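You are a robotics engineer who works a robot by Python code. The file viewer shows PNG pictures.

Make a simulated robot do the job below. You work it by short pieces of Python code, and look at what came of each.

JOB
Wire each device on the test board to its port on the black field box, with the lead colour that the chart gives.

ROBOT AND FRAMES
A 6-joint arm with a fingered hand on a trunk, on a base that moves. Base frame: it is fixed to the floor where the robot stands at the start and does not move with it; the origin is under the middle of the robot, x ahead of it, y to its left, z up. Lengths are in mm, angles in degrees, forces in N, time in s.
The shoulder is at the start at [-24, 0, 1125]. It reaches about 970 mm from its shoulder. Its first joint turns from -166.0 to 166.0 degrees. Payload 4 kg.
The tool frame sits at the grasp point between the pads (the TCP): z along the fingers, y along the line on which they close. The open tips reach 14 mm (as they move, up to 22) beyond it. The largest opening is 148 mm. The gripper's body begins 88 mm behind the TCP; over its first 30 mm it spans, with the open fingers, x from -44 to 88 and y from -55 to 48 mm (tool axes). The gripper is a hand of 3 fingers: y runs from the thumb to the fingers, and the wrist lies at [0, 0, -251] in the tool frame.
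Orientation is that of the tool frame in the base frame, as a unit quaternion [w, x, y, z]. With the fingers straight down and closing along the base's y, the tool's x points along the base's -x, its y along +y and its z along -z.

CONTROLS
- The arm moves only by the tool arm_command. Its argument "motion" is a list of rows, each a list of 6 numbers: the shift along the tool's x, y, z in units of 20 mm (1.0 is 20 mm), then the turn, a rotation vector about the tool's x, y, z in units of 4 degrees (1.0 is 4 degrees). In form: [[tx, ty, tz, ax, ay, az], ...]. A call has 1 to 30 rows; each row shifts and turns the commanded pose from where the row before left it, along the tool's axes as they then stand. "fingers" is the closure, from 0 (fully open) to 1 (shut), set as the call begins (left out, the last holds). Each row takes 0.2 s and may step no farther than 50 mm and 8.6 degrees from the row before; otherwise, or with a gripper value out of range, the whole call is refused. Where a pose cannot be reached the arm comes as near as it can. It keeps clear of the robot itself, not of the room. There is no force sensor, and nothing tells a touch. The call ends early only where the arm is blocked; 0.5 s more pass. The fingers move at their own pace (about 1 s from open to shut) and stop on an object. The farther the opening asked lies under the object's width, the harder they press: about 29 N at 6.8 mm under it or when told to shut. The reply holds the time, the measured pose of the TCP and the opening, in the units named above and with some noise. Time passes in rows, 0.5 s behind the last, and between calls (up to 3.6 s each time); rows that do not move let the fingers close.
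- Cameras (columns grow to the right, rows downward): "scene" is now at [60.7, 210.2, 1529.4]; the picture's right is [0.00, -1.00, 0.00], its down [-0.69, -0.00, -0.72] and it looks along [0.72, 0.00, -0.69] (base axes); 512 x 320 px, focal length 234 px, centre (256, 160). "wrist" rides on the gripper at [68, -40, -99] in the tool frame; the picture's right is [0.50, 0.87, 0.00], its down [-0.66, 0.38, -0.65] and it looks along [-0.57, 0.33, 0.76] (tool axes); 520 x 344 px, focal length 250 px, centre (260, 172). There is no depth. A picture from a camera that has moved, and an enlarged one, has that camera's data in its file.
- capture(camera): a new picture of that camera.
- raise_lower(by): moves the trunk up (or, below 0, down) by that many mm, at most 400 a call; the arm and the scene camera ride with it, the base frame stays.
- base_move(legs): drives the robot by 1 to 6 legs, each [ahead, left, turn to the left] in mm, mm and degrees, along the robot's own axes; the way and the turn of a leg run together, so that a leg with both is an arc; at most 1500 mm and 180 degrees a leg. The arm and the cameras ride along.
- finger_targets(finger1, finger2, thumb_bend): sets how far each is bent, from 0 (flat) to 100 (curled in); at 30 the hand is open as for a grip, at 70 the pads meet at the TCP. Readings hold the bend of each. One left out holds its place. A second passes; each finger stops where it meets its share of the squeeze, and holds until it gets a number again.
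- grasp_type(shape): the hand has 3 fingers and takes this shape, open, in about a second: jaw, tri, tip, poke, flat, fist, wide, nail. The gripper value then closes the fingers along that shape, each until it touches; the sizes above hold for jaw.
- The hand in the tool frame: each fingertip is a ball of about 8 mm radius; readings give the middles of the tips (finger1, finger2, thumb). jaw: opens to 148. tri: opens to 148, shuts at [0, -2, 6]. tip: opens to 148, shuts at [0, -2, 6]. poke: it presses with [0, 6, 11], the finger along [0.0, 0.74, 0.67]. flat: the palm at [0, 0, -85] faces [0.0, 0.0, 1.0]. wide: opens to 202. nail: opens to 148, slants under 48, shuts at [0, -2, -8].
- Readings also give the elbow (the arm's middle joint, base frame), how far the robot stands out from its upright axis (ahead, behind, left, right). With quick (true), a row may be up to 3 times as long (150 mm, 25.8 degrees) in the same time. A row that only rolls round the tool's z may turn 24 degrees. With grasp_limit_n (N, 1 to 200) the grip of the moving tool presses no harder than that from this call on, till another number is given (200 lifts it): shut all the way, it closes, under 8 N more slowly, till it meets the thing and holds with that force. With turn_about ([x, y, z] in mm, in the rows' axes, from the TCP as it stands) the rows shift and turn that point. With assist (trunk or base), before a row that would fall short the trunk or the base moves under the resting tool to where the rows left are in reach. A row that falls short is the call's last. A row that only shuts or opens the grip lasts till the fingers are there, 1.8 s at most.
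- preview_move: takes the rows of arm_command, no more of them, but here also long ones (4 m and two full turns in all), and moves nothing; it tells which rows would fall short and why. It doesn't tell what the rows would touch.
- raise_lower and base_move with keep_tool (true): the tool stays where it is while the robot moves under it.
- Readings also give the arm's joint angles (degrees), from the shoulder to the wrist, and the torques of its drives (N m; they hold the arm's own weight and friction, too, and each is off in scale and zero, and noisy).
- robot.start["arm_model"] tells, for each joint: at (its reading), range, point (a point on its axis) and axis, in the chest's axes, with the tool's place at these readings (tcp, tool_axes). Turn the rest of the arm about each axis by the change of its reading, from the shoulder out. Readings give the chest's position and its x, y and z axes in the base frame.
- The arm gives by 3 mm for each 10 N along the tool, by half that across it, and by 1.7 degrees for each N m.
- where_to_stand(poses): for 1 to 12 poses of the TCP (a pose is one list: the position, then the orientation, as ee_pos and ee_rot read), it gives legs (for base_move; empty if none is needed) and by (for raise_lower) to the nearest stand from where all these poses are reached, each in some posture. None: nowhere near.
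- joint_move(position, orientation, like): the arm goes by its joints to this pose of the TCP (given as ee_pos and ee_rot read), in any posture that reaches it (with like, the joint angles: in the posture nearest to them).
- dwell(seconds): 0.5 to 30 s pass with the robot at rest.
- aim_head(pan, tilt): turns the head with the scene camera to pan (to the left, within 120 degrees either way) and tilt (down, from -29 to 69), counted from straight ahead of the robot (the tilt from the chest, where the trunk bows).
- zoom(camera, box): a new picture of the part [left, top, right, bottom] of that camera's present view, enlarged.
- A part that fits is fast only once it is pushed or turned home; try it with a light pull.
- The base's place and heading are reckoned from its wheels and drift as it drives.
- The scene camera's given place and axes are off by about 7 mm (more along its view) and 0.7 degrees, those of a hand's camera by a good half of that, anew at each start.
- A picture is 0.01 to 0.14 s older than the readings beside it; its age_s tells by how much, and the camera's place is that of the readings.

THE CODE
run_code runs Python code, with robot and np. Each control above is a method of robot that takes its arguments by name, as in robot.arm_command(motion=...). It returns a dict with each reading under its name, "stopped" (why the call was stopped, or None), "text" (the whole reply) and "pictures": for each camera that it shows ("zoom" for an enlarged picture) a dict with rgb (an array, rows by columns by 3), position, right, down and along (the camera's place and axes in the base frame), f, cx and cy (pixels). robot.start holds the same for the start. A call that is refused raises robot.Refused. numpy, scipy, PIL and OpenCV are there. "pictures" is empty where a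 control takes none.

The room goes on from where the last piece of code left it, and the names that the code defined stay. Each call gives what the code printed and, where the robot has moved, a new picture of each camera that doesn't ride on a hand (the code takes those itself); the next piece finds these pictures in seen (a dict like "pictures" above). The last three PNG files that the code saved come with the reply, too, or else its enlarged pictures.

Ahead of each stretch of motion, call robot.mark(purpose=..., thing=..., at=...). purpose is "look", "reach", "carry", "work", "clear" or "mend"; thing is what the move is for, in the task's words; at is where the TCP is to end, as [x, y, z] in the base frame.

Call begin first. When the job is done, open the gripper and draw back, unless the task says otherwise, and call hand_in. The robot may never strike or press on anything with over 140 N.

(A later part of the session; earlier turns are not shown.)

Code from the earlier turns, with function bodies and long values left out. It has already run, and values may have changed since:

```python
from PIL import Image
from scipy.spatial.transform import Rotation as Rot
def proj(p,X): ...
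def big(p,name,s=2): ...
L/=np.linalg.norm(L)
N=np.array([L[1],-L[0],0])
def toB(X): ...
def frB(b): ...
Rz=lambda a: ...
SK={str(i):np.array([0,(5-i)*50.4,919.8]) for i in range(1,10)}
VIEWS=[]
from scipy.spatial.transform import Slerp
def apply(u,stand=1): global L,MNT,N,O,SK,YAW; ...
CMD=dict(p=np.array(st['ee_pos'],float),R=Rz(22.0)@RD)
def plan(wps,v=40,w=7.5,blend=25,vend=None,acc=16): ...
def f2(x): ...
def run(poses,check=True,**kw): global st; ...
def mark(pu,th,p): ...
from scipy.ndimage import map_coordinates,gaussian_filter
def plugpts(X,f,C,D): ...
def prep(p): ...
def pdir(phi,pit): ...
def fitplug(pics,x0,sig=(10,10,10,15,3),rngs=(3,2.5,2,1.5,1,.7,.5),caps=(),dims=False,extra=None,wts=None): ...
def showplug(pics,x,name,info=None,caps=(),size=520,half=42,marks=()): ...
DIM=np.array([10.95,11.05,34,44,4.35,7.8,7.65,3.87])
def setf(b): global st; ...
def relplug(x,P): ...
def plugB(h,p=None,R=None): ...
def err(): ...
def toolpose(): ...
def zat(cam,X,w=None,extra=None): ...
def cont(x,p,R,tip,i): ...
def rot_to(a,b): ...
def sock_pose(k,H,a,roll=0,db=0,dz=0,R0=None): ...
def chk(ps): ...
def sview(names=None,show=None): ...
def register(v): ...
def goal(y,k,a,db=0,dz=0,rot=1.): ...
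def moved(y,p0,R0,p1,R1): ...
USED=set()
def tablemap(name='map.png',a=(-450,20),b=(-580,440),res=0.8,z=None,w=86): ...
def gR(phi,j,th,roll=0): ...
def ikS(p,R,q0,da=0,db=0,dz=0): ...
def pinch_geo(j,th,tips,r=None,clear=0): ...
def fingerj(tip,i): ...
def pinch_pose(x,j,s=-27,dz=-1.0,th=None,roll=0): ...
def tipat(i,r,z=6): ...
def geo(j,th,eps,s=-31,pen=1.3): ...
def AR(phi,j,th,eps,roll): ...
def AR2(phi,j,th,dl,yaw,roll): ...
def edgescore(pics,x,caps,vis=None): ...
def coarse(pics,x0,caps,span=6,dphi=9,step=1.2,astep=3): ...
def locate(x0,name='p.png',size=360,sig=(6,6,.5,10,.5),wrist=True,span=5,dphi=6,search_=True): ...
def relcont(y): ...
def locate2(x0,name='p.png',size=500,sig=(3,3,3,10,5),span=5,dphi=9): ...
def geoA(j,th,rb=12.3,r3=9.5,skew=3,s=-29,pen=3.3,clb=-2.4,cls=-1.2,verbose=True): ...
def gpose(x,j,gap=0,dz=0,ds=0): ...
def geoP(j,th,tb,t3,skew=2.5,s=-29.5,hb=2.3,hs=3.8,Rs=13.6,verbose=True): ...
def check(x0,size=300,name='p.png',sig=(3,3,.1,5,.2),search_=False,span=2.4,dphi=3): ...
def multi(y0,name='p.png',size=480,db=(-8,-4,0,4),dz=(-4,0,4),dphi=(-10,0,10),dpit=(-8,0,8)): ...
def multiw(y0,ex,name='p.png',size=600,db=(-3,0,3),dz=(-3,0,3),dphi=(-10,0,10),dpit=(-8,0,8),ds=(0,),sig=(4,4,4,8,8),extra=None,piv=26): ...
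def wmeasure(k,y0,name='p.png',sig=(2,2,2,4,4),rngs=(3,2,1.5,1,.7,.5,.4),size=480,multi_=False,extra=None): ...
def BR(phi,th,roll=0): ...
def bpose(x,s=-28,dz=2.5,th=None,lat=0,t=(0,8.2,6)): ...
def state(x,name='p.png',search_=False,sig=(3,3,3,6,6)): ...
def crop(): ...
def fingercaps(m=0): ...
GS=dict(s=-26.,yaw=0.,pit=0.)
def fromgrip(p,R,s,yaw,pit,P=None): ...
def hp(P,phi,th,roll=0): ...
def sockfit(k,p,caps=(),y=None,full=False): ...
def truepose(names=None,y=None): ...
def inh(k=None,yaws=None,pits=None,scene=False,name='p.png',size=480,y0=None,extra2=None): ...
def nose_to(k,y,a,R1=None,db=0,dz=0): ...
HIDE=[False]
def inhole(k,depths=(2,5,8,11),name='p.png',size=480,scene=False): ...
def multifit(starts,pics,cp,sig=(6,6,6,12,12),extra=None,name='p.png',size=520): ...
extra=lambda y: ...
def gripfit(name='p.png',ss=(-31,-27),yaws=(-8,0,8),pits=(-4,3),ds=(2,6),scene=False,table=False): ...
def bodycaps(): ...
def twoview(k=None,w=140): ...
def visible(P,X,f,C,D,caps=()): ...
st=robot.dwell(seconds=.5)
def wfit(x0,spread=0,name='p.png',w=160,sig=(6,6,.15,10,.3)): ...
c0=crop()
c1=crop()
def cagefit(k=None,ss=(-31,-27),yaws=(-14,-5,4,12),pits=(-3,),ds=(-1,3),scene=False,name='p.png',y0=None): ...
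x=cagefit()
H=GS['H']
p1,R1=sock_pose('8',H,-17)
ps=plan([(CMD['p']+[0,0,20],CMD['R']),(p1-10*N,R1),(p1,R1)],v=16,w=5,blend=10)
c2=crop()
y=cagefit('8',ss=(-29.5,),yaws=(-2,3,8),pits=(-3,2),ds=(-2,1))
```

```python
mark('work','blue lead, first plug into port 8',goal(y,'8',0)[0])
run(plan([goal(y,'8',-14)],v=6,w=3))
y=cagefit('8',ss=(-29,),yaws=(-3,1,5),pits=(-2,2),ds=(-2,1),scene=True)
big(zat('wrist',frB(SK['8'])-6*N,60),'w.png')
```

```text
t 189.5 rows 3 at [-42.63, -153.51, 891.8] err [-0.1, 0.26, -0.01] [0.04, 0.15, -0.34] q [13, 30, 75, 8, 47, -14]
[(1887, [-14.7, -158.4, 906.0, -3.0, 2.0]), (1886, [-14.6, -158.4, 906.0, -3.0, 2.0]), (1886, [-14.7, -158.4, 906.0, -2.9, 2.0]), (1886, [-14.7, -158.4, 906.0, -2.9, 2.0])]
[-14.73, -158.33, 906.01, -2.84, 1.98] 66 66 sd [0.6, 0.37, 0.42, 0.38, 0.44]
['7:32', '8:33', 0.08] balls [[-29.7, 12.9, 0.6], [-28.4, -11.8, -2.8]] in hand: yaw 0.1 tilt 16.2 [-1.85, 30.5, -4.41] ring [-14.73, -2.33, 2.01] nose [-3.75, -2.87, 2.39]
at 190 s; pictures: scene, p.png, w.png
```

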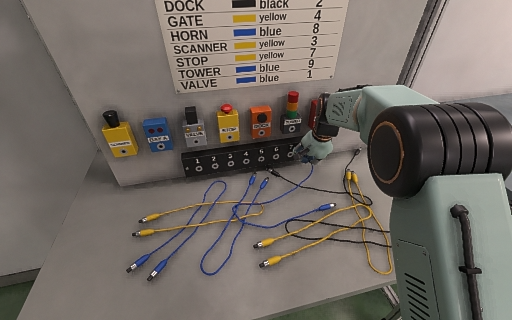

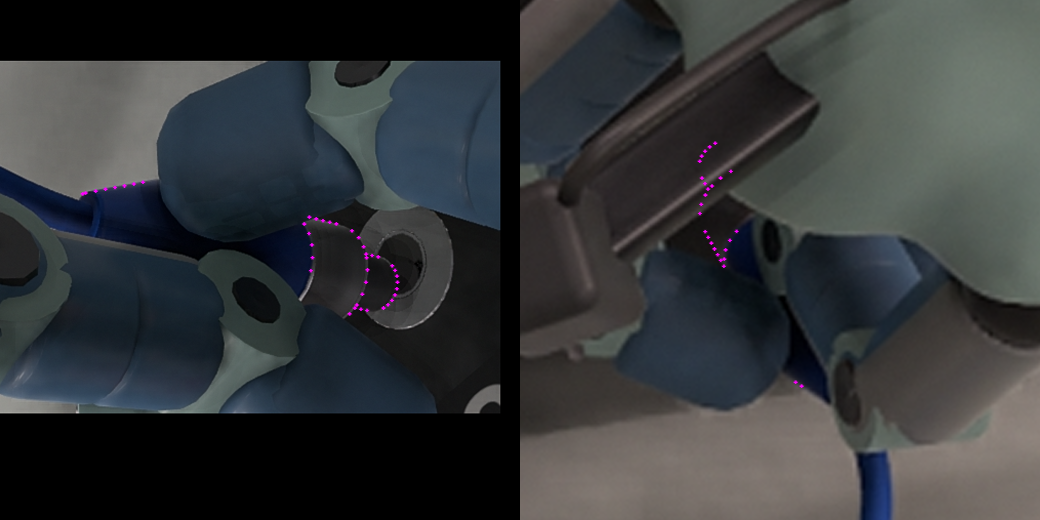

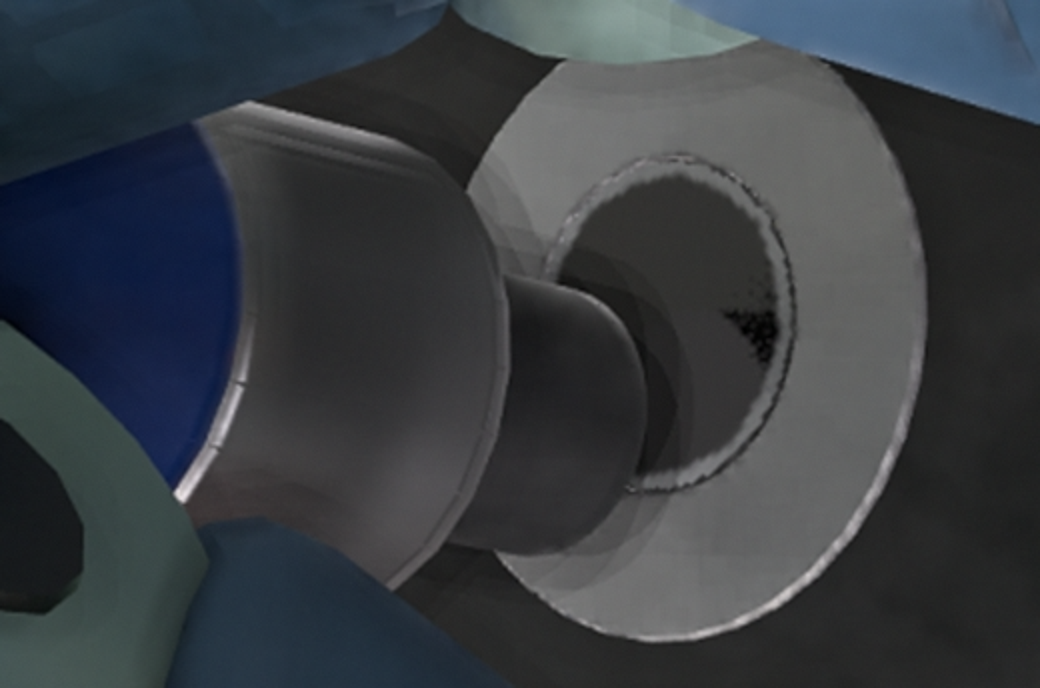

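```python
run(plan([goal(y,'8',-13.5,rot=.5)],v=4,w=2))
y=cagefit('8',ss=(-29,),yaws=(-4,0,3),pits=(-1,3),ds=(-2,1))
big(zat('wrist',frB(SK['8'])-6*N,60),'w.png')
```

```text
t 190.7 rows 1 at [-41.55, -152.43, 888.5] err [-0.53, 0.1, -1.12] [-0.32, 0.18, -0.24] q [13, 30, 73, 8, 48, -16]
[(1570, [-15.8, -153.0, 907.0, 4.7, 7.5]), (1568, [-15.8, -153.0, 907.0, 4.7, 7.4]), (1568, [-15.8, -153.0, 907.0, 4.7, 7.4]), (1554, [-15.5, -153.2, 906.8, 4.7, 7.7])]
[-15.84, -152.97, 907.05, 4.64, 7.39] 42 45 sd [0.9, 0.55, 0.62, 0.4, 0.62]
['7:23', '8:39', 0.11] balls [[-25.9, 13.7, -0.5], [-29.2, -13.5, -2.7]] in hand: yaw 6.0 tilt 9.8 [0.76, 30.01, -8.43] ring [-15.84, 3.03, 3.05] nose [-4.97, 3.91, 4.47]
at 191 s; pictures: scene, p.png, w.png
```

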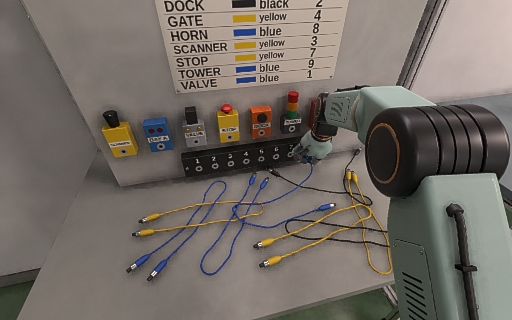

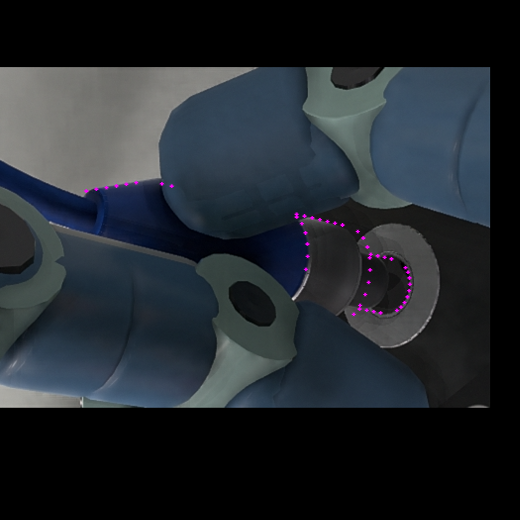

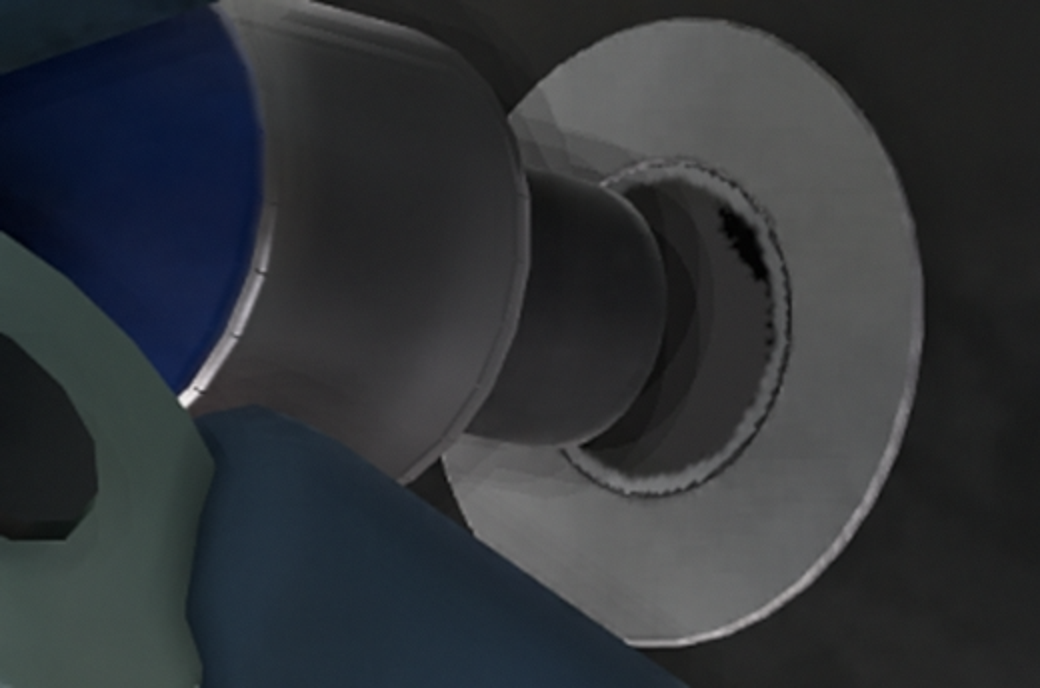

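```python
SMASK=[None]
def search(p,P,T,rng):
    uv=proj(p,P);t=proj(p,P+.05*T)-uv;t/=np.linalg.norm(t,axis=1,keepdims=True)+1e-12;n=np.stack([-t[:,1],t[:,0]],1)
    sc=p['f']/((P-p['position'])@p['along']);o=np.linspace(-rng,rng,41)
    S=uv[:,None]+n[:,None]*(o[None,:]*sc[:,None])[...,None];im=prep(p);g=0
    for k in range(3):
        v=lambda Z:map_coordinates(im[...,k],[Z[...,1]-.5,Z[...,0]-.5],order=1,mode='nearest')
        g=g+(sum(v(S+n[:,None]+j*t[:,None])-v(S-n[:,None]+j*t[:,None]) for j in(-2,0,2))/3)**2
    g=np.sqrt(g)
    if SMASK[0] is not None: g=g*sockmask(p,S)
    j=np.argmax(g*np.exp(-.5*(o/rng/.8)**2),1);gm=g[np.arange(len(P)),j];h,w=im.shape[:2]
    ok=(gm>4)&(j>0)&(j<40)&(uv[:,0]>3)&(uv[:,0]<w-3)&(uv[:,1]>3)&(uv[:,1]<h-3)
    return S[np.arange(len(P)),j],n,sc,ok,np.minimum(gm/20,1)
def sockmask(p,S):
    d=p['along']+((S[...,0]-p['cx'])/p['f'])[...,None]*p['right']+((S[...,1]-p['cy'])/p['f'])[...,None]*p['down'];X0=frB(SK[SMASK[0]])
    X=p['position']+d*(((X0-p['position'])@N)/(d@N))[...,None]-X0;r=np.linalg.norm(X,axis=-1);near=X@(p['position']-X0-((p['position']-X0)@N)*N)>.35*r*np.linalg.norm(np.cross(p['position']-X0,N))
    return ~((((r>4.3)&(r<6.1))|((r>9.9)&(r<11)))&~near)
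_edgescore=edgescore
def edgescore(pics,x,caps,vis=None):
    X=frB(x[:3]);f=pdir(*x[3:5]);tot=0;V=[]
    for n,p in enumerate(pics):
        P,T=plugpts(X,f,p['position'],DIM);v=vis[n] if vis else visible(P,X,f,p['position'],DIM,caps);V.append(v)
        if not v.any(): continue
        uv=proj(p,P[v]);t=proj(p,P[v]+.05*T[v])-uv;t/=np.linalg.norm(t,axis=1,keepdims=True)+1e-12;nn=np.stack([-t[:,1],t[:,0]],1)*(p['f']/((X-p['position'])@p['along'])*.35);im=prep(p);g=0
        for k in range(3):
            s=lambda Z:map_coordinates(im[...,k],[Z[:,1]-.5,Z[:,0]-.5],order=1,mode='nearest');g=g+(s(uv+nn)-s(uv-nn))**2
        g=np.minimum(np.sqrt(g),25)
        if SMASK[0] is not None: g=np.where(sockmask(p,uv),g,10)
        tot+=(g-6).sum()*2
    return tot,V
def track(k=None,H=None,name='p.png',scene=False,hole=False,wide=1,size=520,quiet=False):
    """in-hand pose of the caged plug, started from its last pose in the hand"""
    H=H or GS['H'];p,R=toolpose();p,R,ex,ks=truepose(None,plugB(H,p,R));y0=plugB(H,p,R);tp=p+np.array(st['fingertips'])@R.T;P=tp[:2].mean(0);exs=None
    if scene:
        n=len(VIEWS)
        if sview([q for q in SK if q not in USED and q!=k]): exs,_=register(VIEWS[-1])
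        del VIEWS[n:]
    pics=[zat('wrist',frB(y0[:3])-14*pdir(*y0[3:5]),130,ex)]+([zat('scene',P+R@[0,5,0],56,exs)] if scene else []);cp=fingercaps(-2)+bodycaps();q0=relplug(y0,P)
    def extra(y):
        q=relplug(y,P);r=[(q[0]-q0[0])/(4 if hole else 1.5),(q[1]-.2)/.7,(q[2]+1.2)/1.2]
        if hole: f=pdir(*y[3:5])@Rz(YAW);r+=list((y[:3]-f*y[0]/f[0]-SK[k])[1:]/.25)
        return np.array(r)
    S=[]
    for ds in ((0,2.5,5) if hole else (0,)):
      for dy,dp in [(0,0),(4,0),(-4,0),(0,4),(0,-4),(4,-4),(-4,4)]:
        y=y0.copy();c=frB(y[:3])+q0[0]*pdir(*y[3:5]);y[3]+=dy*wide;y[4]+=dp*wide;y[:3]=toB(c-(q0[0]+ds)*pdir(*y[3:5]));S.append(y)
    SMASK[0]=k;HIDE[0]=hole
    try:
        C=[]
        for s in S:
            y,inf=fitplug(pics,s,sig=(6,6,6,10,10),caps=cp,rngs=(2,1.2,.7),extra=extra);C.append((edgescore(pics,y,cp)[0]-6*(extra(y)**2).sum(),y))
        C.sort(key=lambda c:-c[0]);y,inf=fitplug(pics,C[0][1],sig=(6,6,6,10,10),caps=cp,rngs=(.7,.5,.4),extra=extra);showplug(pics,y,name,caps=cp,size=size,half=34,marks=[frB(SK[k])] if k else ())
    finally: SMASK[0]=None;HIDE[0]=False
    q=relplug(y,P);f=pdir(*y[3:5])@R;GS.update(p=p,R=R,y=y,H=((frB(y[:3])-p)@R,f))
    print(ks,'sc %d inl %d/%d'%(C[0][0],inf['inl'],inf['n']),'pinch',np.round(q,1).tolist(),'in hand: yaw %.1f tilt %.1f'%(np.degrees(np.arcsin(f[0])),np.degrees(np.arctan2(f[2],f[1]))),'| ang',np.round(y[3:],1).tolist(),*(('ring',f2(y[:3]-SK[k]),'nose',f2(toB(frB(y[:3])+11*pdir(*y[3:5]))-SK[k])) if k else (f2(y[:3]),)),'tq',[st['joint torques'][i] for i in (0,1,3,4,5)]);return y
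f_=np.array([np.sin(np.radians(.1)),np.cos(np.radians(16.2)),np.sin(np.radians(16.2))])
y=track('8',H=(np.array([-1.85,30.5,-4.41]),f_))
```

```text
['7:23', '8:37', 0.12] sc 1262 inl 51/51 pinch [-28.8, -0.1, -1.0] in hand: yaw -0.8 tilt 16.0 | ang [-2.3, 1.2] ring [-14.1, -0.1, -0.55] nose [-3.11, -0.53, -0.33] tq [0.95, -22.08, -8.5, -0.08, -0.21]
at 191 s; pictures: p.png
```

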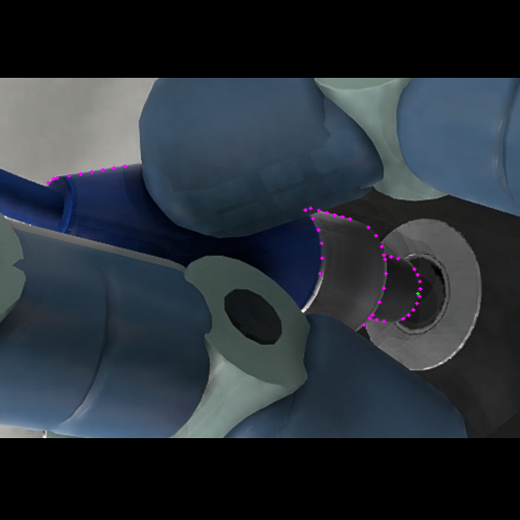

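```python
p0=CMD['p'];R0=CMD['R'];c=.5*L+[0,0,.3]
run([(p0+c+N*d,R0) for d in (1.5,4,7)]);print(st['fingertips'])
y=track('8',hole=True)
big(zat('wrist',frB(SK['8'])-6*N,60),'w.png')
```

```text
t 191.9 rows 3 at [-36.25, -151.33, 889.7] err [-1.75, 0.43, -0.55] [-0.3, 0.19, -0.24] q [13, 31, 71, 8, 49, -15]
[[9.9, 1.9, -13.4], [-15.7, 2.3, -10.3], [0.3, 27.4, -40.1]]
['7:27', '8:24', 0.1] sc 951 inl 37/37 pinch [-29.7, 0.2, 0.2] in hand: yaw 0.4 tilt 15.1 | ang [-1.0, 2.0] ring [-7.76, 0.16, -0.24] nose [3.23, -0.03, 0.15] tq [0.73, -23.48, -9.35, 0.08, -1.15]
at 192 s; pictures: scene, p.png, w.png
```

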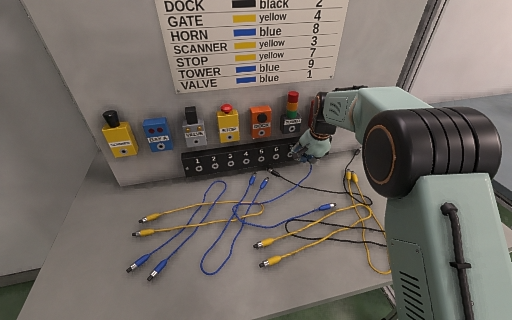

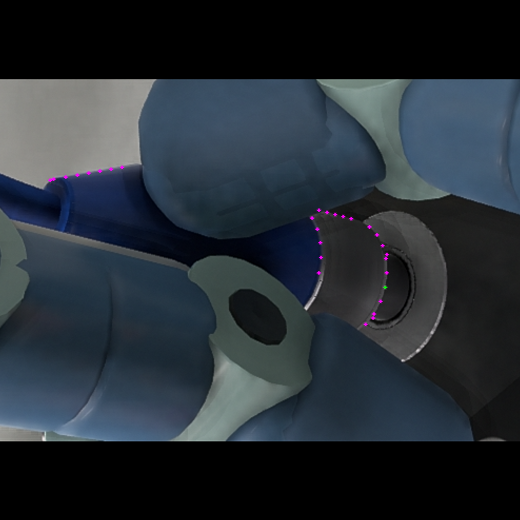

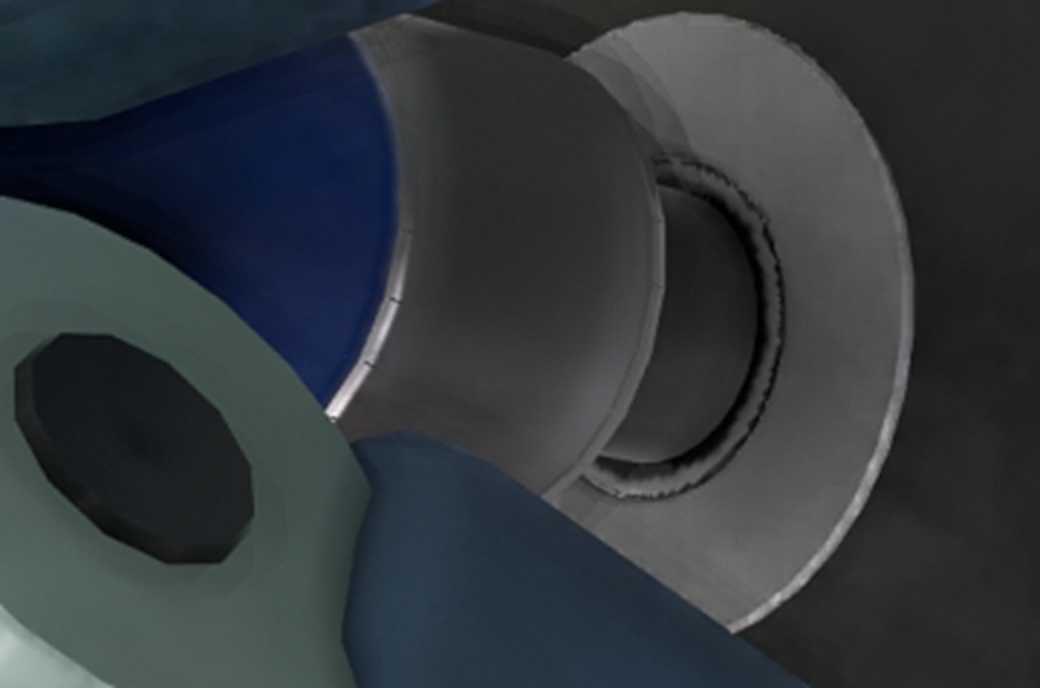

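```python
p0=CMD['p'];R0=CMD['R']
run([(p0+N*d+[0,0,.3],R0) for d in (1.5,3)]);print(st['fingertips'])
y=track('8',hole=True)
```

```text
t 192.7 rows 2 at [-32.04, -151.84, 890.2] err [-0.53, -0.36, -0.31] [-0.26, 0.14, -0.18] q [13, 32, 70, 8, 50, -15]
[[9.9, 1.9, -13.4], [-15.5, 0.8, -9.3], [0.3, 27.4, -40.1]]
['7:32', 0.0] sc 734 inl 29/31 pinch [-29.3, 0.1, -1.0] in hand: yaw 0.5 tilt 15.7 | ang [-0.8, 1.5] ring [-4.86, 0.13, -0.54] nose [6.13, -0.03, -0.26] tq [0.65, -23.7, -10.12, 0.17, -1.55]
at 193 s; pictures: scene, p.png
```

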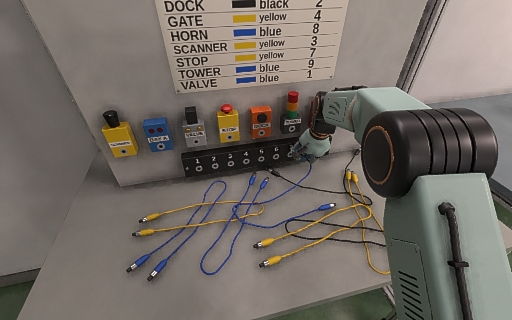

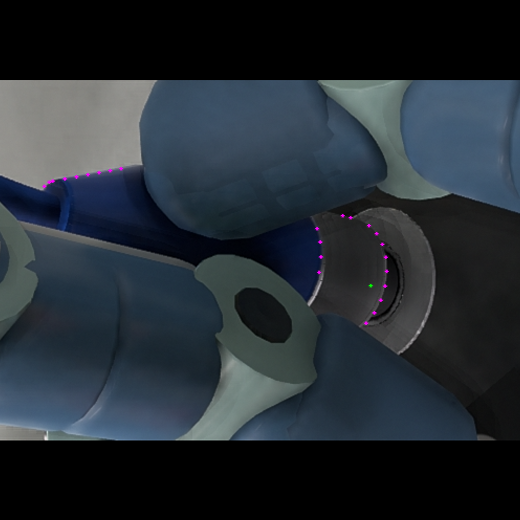

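```python
p0=CMD['p'];R0=CMD['R']
run([(p0+N*d+[0,0,.3],R0) for d in (2.5,5)]);print(st['fingertips'])
y=track('8',hole=True)
big(zat('wrist',frB(SK['8'])-6*N,60),'w.png')
```

```text
t 193.5 rows 2 at [-31.29, -151.07, 889.5] err [-3.8, -0.03, -1.23] [-0.21, 0.26, -0.33] q [13, 33, 69, 8, 50, -15]
[[11.6, 0.1, -14.8], [-13.8, 1.4, -10.8], [0.3, 27.4, -40.1]]
['7:29', 0.01] sc 506 inl 28/29 pinch [-28.1, 1.8, 0.1] in hand: yaw 1.0 tilt 16.7 | ang [-0.4, 0.4] ring [-4.42, 0.01, 0.1] nose [6.58, -0.07, 0.18] tq [0.03, -23.52, -11.74, 0.31, -2.34]
at 194 s; pictures: scene, p.png, w.png
```

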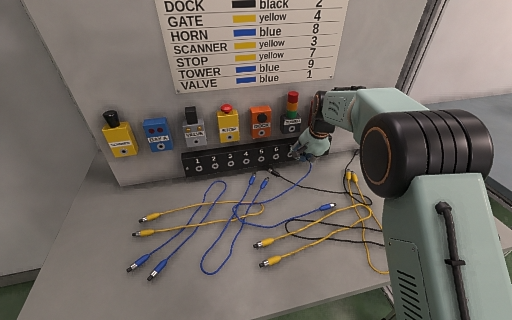

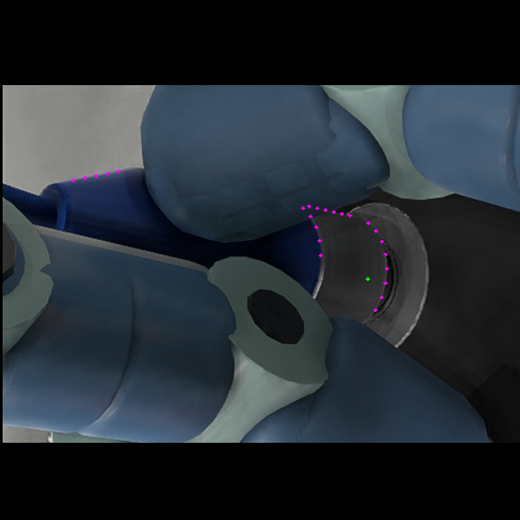

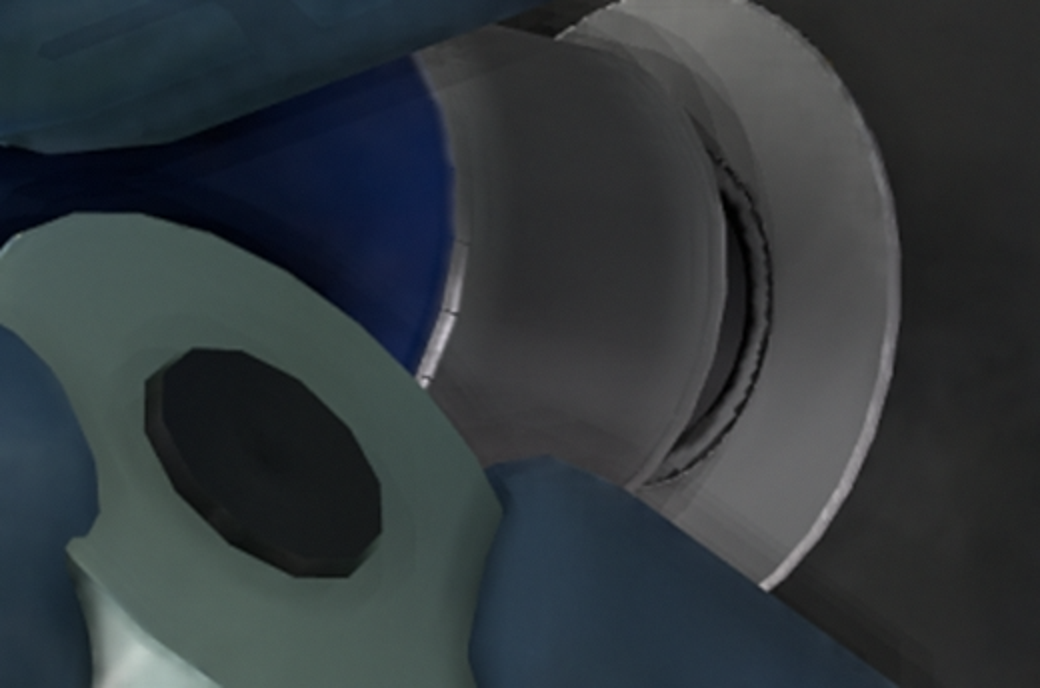

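```python
p0=CMD['p'];R0=CMD['R']
run([(p0+N*d+[0,0,.5],R0) for d in (1.5,3)]);print(st['fingertips'])
y=track('8',hole=True)
big(zat('wrist',frB(SK['8'])-6*N,60),'w.png')
```

```text
t 194.8 rows 2 at [-28.05, -153.45, 891.4] err [-4.15, -1.21, 0.29] [-0.26, 0.06, -0.21] q [13, 33, 68, 8, 51, -15]
[[10.8, -0.7, -15.1], [-13.9, -0.7, -11.5], [0.3, 27.4, -40.1]]
['7:36', 0.0] sc 563 inl 30/30 pinch [-28.4, 1.0, -0.3] in hand: yaw 0.3 tilt 18.6 | ang [-1.0, -1.3] ring [-3.65, 0.04, 0.22] nose [7.34, -0.16, -0.03] tq [0.03, -23.97, -12.41, 0.42, -2.65]
at 195 s; pictures: scene, p.png, w.png
```

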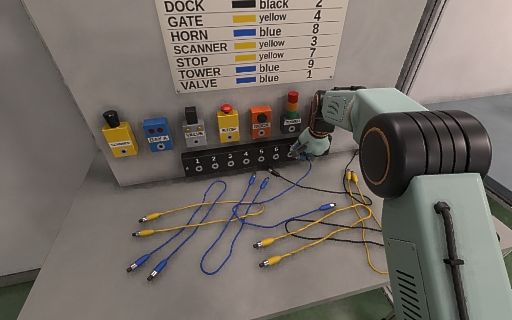

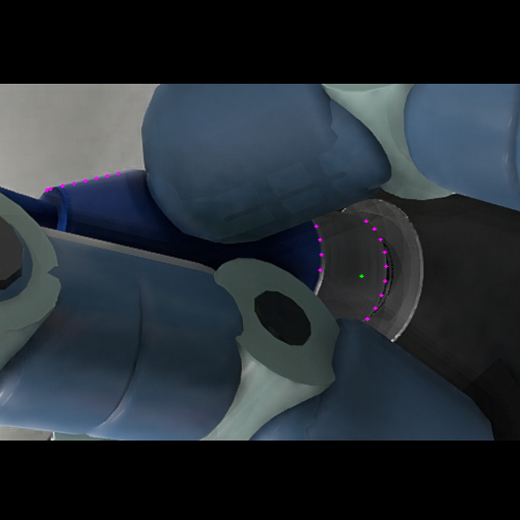

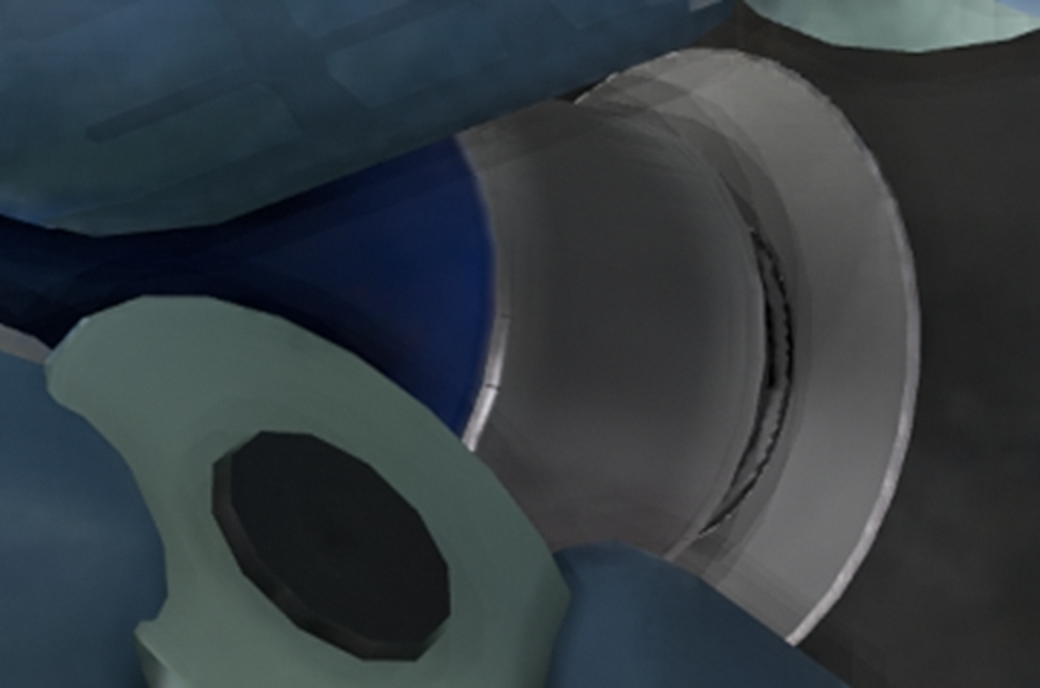

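```python
p0=CMD['p'];R0=CMD['R']
run([(p0+N*d+[0,0,-.3],R0) for d in (2,4)]);print(st['fingertips'])
y=track('8',hole=True)
big(zat('wrist',frB(SK['8'])-6*N,60),'w.png')
```

```text
t 195.9 rows 2 at [-22.72, -152.8, 891.7] err [-3.35, -0.95, 0.5] [-0.22, 0.08, -0.36] q [13, 34, 67, 7, 51, -14]
[[10.0, -0.5, -14.9], [-15.9, -2.0, -10.2], [0.3, 27.4, -40.1]]
['7:41', 0.0] sc 385 inl 20/20 pinch [-28.2, 0.2, -0.8] in hand: yaw 1.1 tilt 17.6 | ang [-0.4, -0.4] ring [0.48, -0.05, 0.06] nose [11.48, -0.13, -0.01] tq [0.01, -25.02, -12.05, 0.56, -2.77]
at 196 s; pictures: scene, p.png, w.png
```

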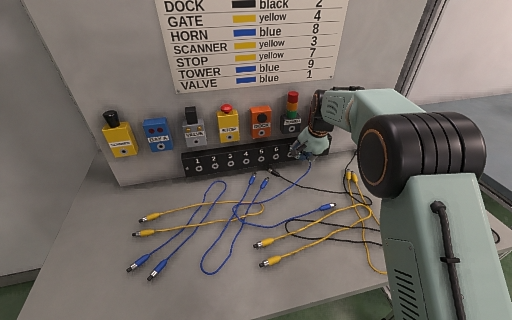

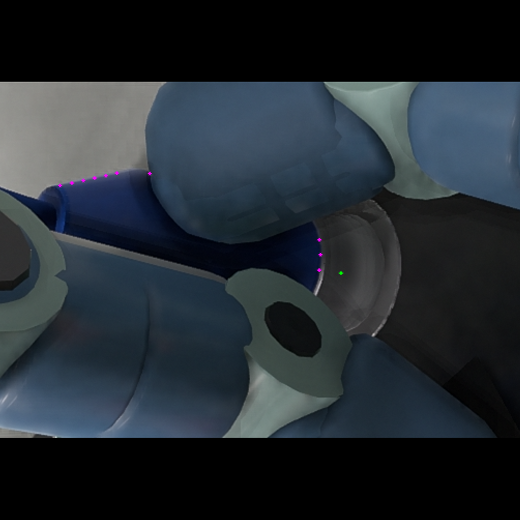

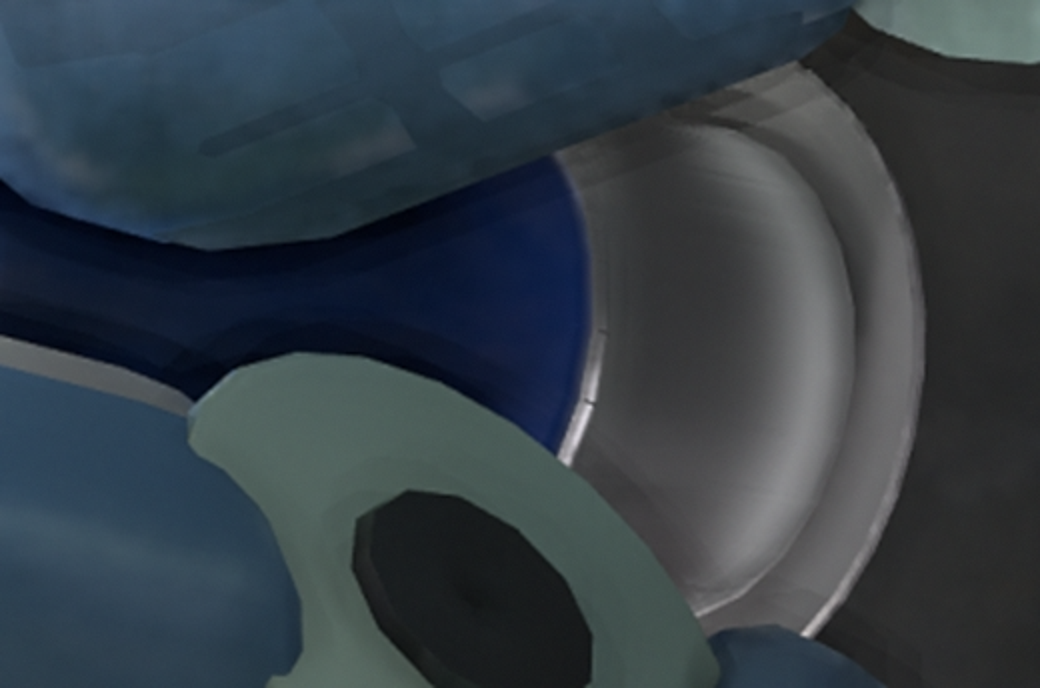

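```python
p0=CMD['p'];R0=CMD['R']
run([(p0+N*1.5,R0)]);print(st['fingertips']);y=track('8',hole=True,name='p1.png')
run([(p0-N*d+[0,0,-.5],R0) for d in (2,5,7.5)]);print(st['fingertips'])
y=track('8',hole=True)
big(zat('wrist',frB(SK['8'])-6*N,60),'w.png')
```

```text
t 196.6 rows 1 at [-22.62, -151.76, 890.4] err [-4.58, -0.48, -0.75] [-0.27, 0.2, -0.25] q [13, 34, 67, 7, 52, -14]
[[10.0, -0.5, -14.9], [-15.9, -2.0, -10.2], [-0.1, 27.0, -43.4]]
['7:35', 0.01] sc 334 inl 20/20 pinch [-27.3, 0.0, -1.1] in hand: yaw 1.2 tilt 17.6 | ang [-0.2, -0.5] ring [0.32, -0.16, 0.06] nose [11.32, -0.2, -0.03] tq [0.0, -25.66, -12.84, 0.6, -3.34]
t 197.9 rows 3 at [-26.84, -152.32, 890.7] err [-0.04, -0.68, -0.01] [-0.28, 0.17, -0.19] q [13, 33, 69, 8, 51, -15]
[[9.9, 3.7, -13.3], [-15.7, 1.5, -10.3], [-0.2, 28.6, -41.5]]
['7:34', 0.0] sc 430 inl 24/24 pinch [-28.2, -0.1, -0.8] in hand: yaw 0.8 tilt 17.1 | ang [-0.5, 0.0] ring [0.31, -0.11, 0.08] nose [11.31, -0.21, 0.09] tq [2.1, -22.79, -7.52, -0.22, 0.12]
at 198 s; pictures: scene, p1.png, p.png, w.png
```

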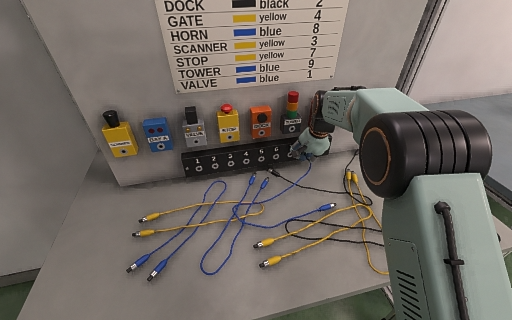

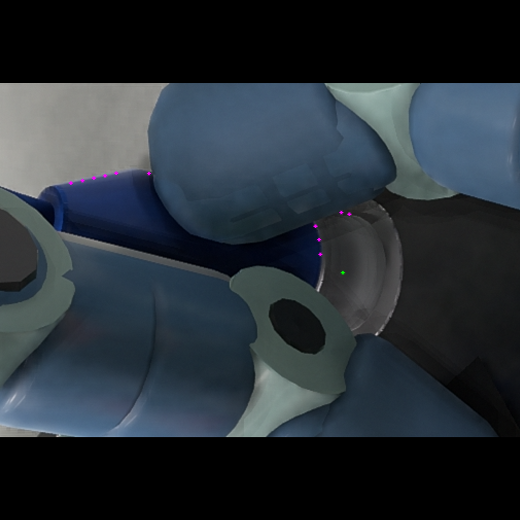

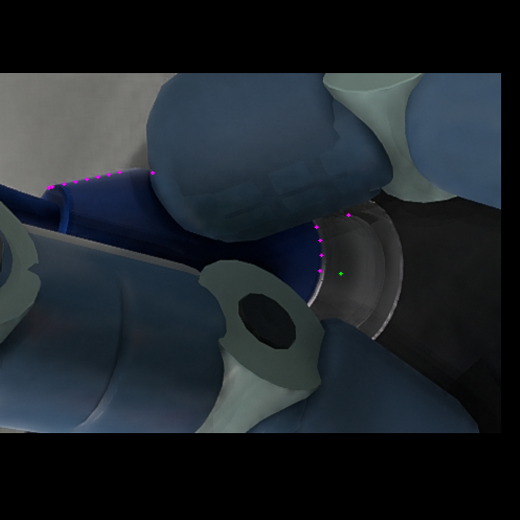

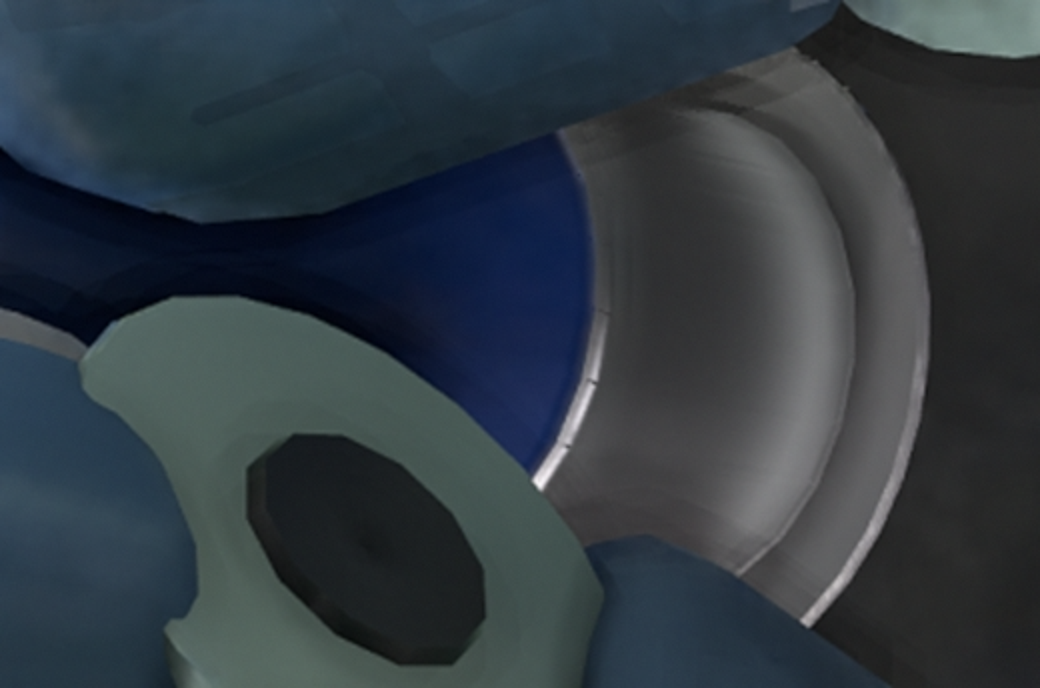

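```python
run([(CMD['p']-N*2.2,CMD['R'])]);y=track('8',hole=True,name='p1.png')
if y[0]>-.6:
    p2=CMD['p']-25*N+[0,0,55];mark('clear','blue lead in port 8',p2)
    setf([63.5,63.5,None]);print(st['joint torques'])
    run(plan([(CMD['p']-8*N+[0,0,8],CMD['R']),(p2,CMD['R'])],v=25,blend=8))
    USED.add('8')
    big(zat('scene',frB(SK['8'])-20*N,80),'s.png')
    tablemap('map.png',a=(-440,20),b=(-520,440),res=0.7)
```

```text
t 198.2 rows 1 at [-27.88, -152.23, 889.5] err [1.34, -0.28, -0.93] [-0.22, 0.2, -0.2] q [13, 33, 69, 8, 50, -15]
['7:36', 0.01] sc 422 inl 23/23 pinch [-29.0, 0.0, -1.0] in hand: yaw 0.8 tilt 16.4 | ang [-0.6, 0.7] ring [0.53, 0.02, -0.0] nose [11.52, -0.09, 0.14] tq [1.26, -21.9, -7.14, -0.2, 0.59]
bend [68.0, 66.0, 100.0] tips [[12.4, 8.0, 0.9], [-15.4, 9.0, 2.8], [0.2, 27.6, -39.9]] 
[0.91, -22.29, -0.94, -8.33, 0.04, -0.25, 0.08]
t 201.1 rows 4 at [-54.4, -153.29, 946.5] err [-0.77, -1.19, 1.08] [-0.17, 0.2, -0.18] q [14, 26, 72, 8, 54, -15]
at 201 s; pictures: scene, p1.png, s.png, map.png
```

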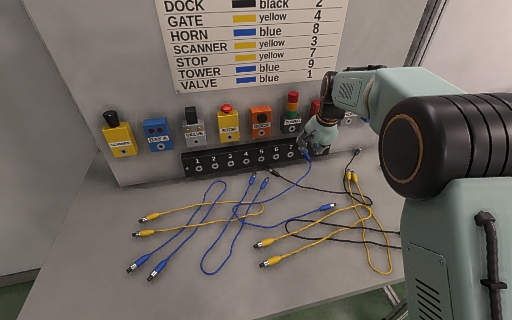

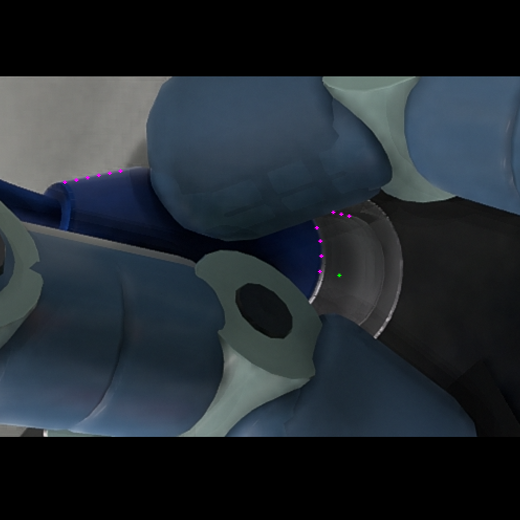

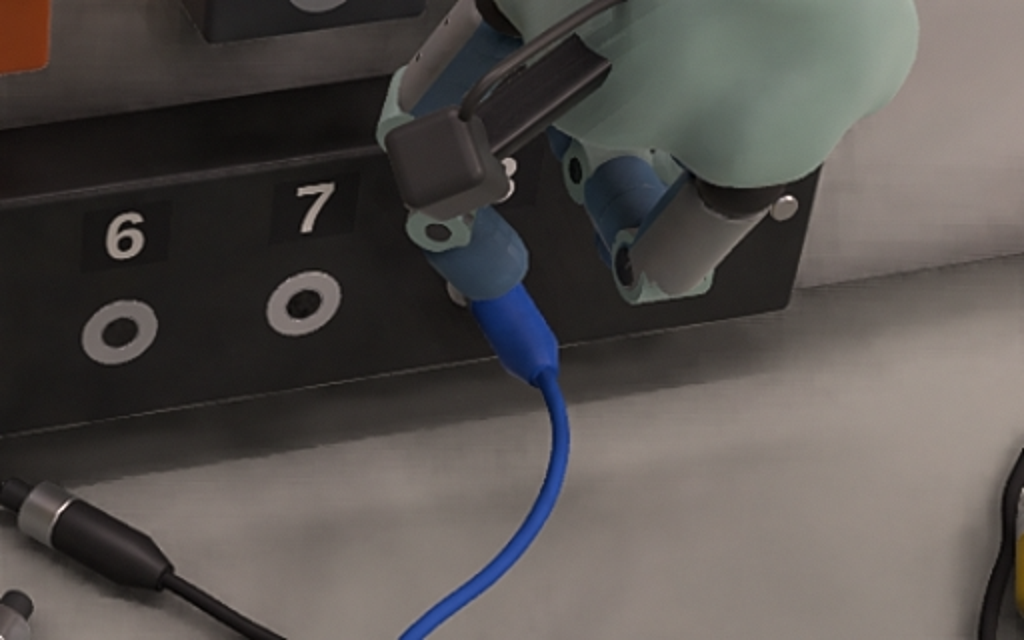

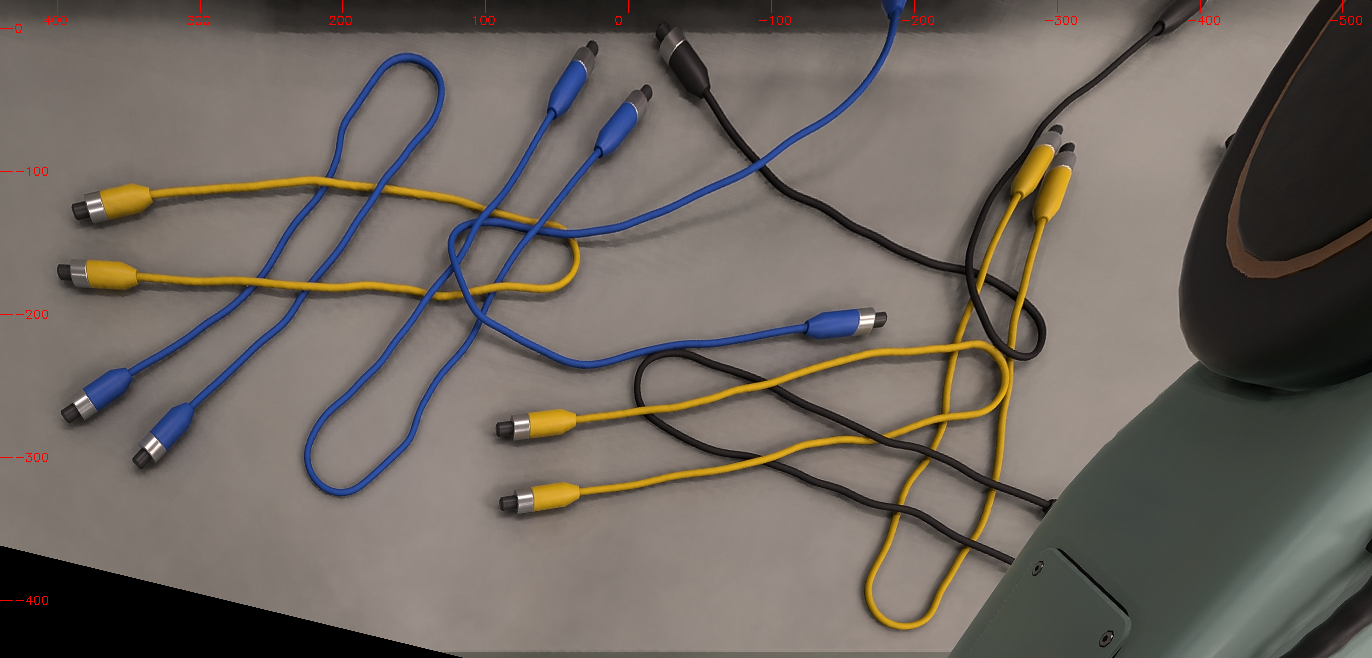

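```python
def sfit(x0,name='p.png',spread=6,size=360):
    """a plug on the table, by the scene camera"""
    n=len(VIEWS);exs=None
    if sview([q for q in SK if q not in USED]): exs,_=register(VIEWS[-1])
    del VIEWS[n:]
    x0=np.r_[x0[0],x0[1],857.3,x0[2] if len(x0)==3 else x0[3],-.5];pics=[zat('scene',frB(x0[:3])-16*pdir(x0[3],0),64,exs)];cp=fingercaps(-1)+bodycaps();C=[]
    for u in (-1,0,1):
        for v in (-1,0,1):
            for h in ((-1,1) if spread>2 else (0,)):
                y,inf=fitplug(pics,np.r_[x0[:3]+Rz(x0[3])@[u*spread,v*spread*.6,0],x0[3]+h*spread*.8,-.5],sig=(8,8,.1,12,.1),caps=cp,rngs=(3,2,1));C.append((edgescore(pics,y,cp)[0],y))
    C.sort(key=lambda c:-c[0]);y,inf=fitplug(pics,C[0][1],sig=(8,8,.1,12,.1),caps=cp,rngs=(1,.7,.5));showplug(pics,y,name,caps=cp,size=size);print(f2(y),'sc',round(C[0][0]),inf['inl'],inf['n']);return y
PL={};ims=[]
for k,x0 in dict(B2a=(-25,29,-30),B2b=(-54,-6,-36),K2a=(-12,-27,33),B3b=(-207,-167,-84)).items():
    PL[k]=sfit(x0);ims.append(np.asarray(Image.open('p.png')))
Image.fromarray(np.hstack(ims)).save('p.png')
print(relplug(PL['B2b'],frB(PL['B2a'][:3])),relplug(PL['B2b'],frB(PL['B2a'][:3])-44*pdir(PL['B2a'][3],0)))
```

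```text
[-25.39, 31.64, 857.3, -31.91, -0.49] sc 2767 101 101
[-55.24, -5.14, 857.28, -39.0, -0.55] sc 2815 99 99
[-11.82, -27.03, 857.27, 34.69, -0.54] sc 2410 102 102
[-206.73, -165.53, 857.28, -83.63, -0.59] sc 3078 106 106
[ 0.1 47.4  0. ] [-43.6  41.9  -0.4]
at 201 s; pictures: p.png
```

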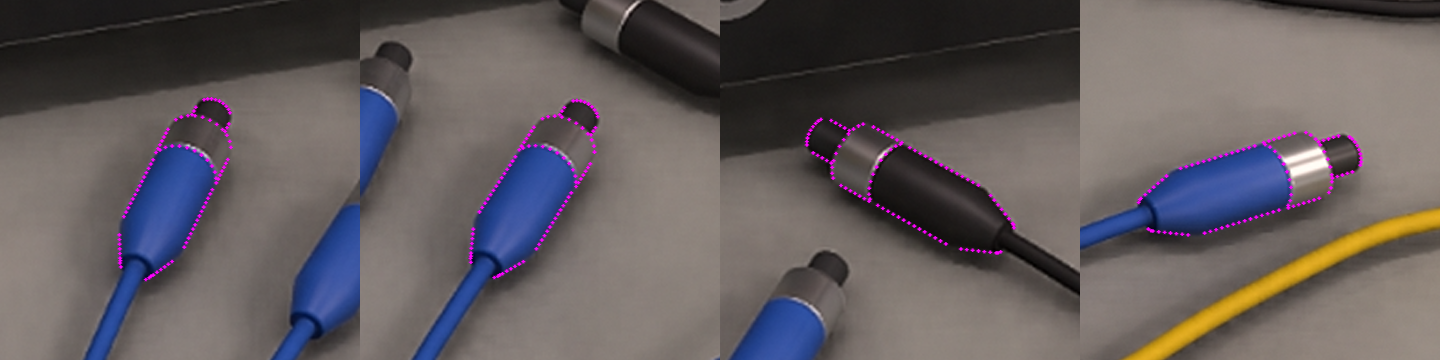

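```python
TB=16;TNP=(0,8.3,-8.6)
def npose(x,dz,lat=.7,s=-30.5,th=None): return bpose(np.r_[x[:2],857.3,x[3],0],s=s,dz=dz,lat=lat,t=TNP,th=th)
def slerp(R0,R1,u): return Slerp([0,1],Rot.from_matrix([R0,R1]))(u).as_matrix()
def wfit(x0,spread=0,name='p.png',w=160,sig=(6,6,.15,10,.3),size=440):
    p,R,ex,ks=truepose();pics=[zat('wrist',frB(x0[:3])-16*pdir(x0[3],0),w,ex)];cp=fingercaps(-1.5);x0=np.r_[x0[:2],857.3,x0[3],-.5];C=[]
    for y0 in ([x0] if not spread else [np.r_[x0[:3]+Rz(x0[3])@[u*spread,v*spread*.7,0],x0[3]+h*spread,-.5] for u in (-1,0,1) for v in (-1,0,1) for h in (-.8,.8)]):
        y,inf=fitplug(pics,y0,sig=sig,caps=cp,rngs=(3,2,1));C.append((edgescore(pics,y,cp)[0],y))
    C.sort(key=lambda c:-c[0]);x,inf=fitplug(pics,C[0][1],sig=sig,caps=cp,rngs=(1,.7,.5));showplug(pics,x,name,caps=cp,size=size,half=40)
    GS['off']=p-CMD['p'];GS['balls']=relplug(x,p+np.array(st['fingertips'])[:2]@R.T)
    print(f2(x),'sc %d inl %d/%d'%(C[0][0],inf['inl'],inf['n']),ks,'balls',GS['balls'].round(1).tolist(),'hand-cmd',np.round(toB(p)-toB(CMD['p']),1).tolist(),'tq',[st['joint torques'][i] for i in (1,3,5)]);return x
def hover(x,thing,via=(),h=27,v=40,**kw):
    pg,Rg=npose(x,2,**kw);mark('reach',thing,pg);ps=plan(list(via)+[(pg+[0,0,h+22],Rg),(pg+[0,0,h],Rg)],v=v,blend=25);chk(ps);run(ps,fingers=.815)
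    print(st['fingertips']);setf([None,None,100])
x=PL['B2b'];hover(x,'blue lead for port 9',via=[(frB([-75,-100,945]),BR(-18,16))])
x=wfit(x,spread=2)
```

```text
q min [-9, 22, 73, -18, 50, -13, 0] max [13, 27, 82, 7, 54, 58, 0]
t 203.5 rows 9 at [-83.01, 16.51, 874.3] err [0.45, -2.1, -0.24] [-0.11, -0.18, 0.09] q [-9, 27, 82, -18, 50, 58]
[[19.1, 10.2, -7.2], [-18.0, 11.4, -7.9], [-0.4, -22.1, -8.2]]
bend [68.0, 68.0, 100.0] tips [[19.1, 10.2, -7.2], [-18.0, 11.4, -7.9], [0.2, 27.2, -40.0]] 
[-55.76, -3.98, 858.86, -39.19, -0.73] sc 1661 inl 51/53 ['4:35', '7:63', 0.01] balls [[-26.3, 17.5, 27.0], [-25.2, -19.6, 28.0]] hand-cmd [-0.0, -2.1, 0.7] tq [-20.65, -7.8, -0.15]
at 205 s; pictures: scene, p.png
```

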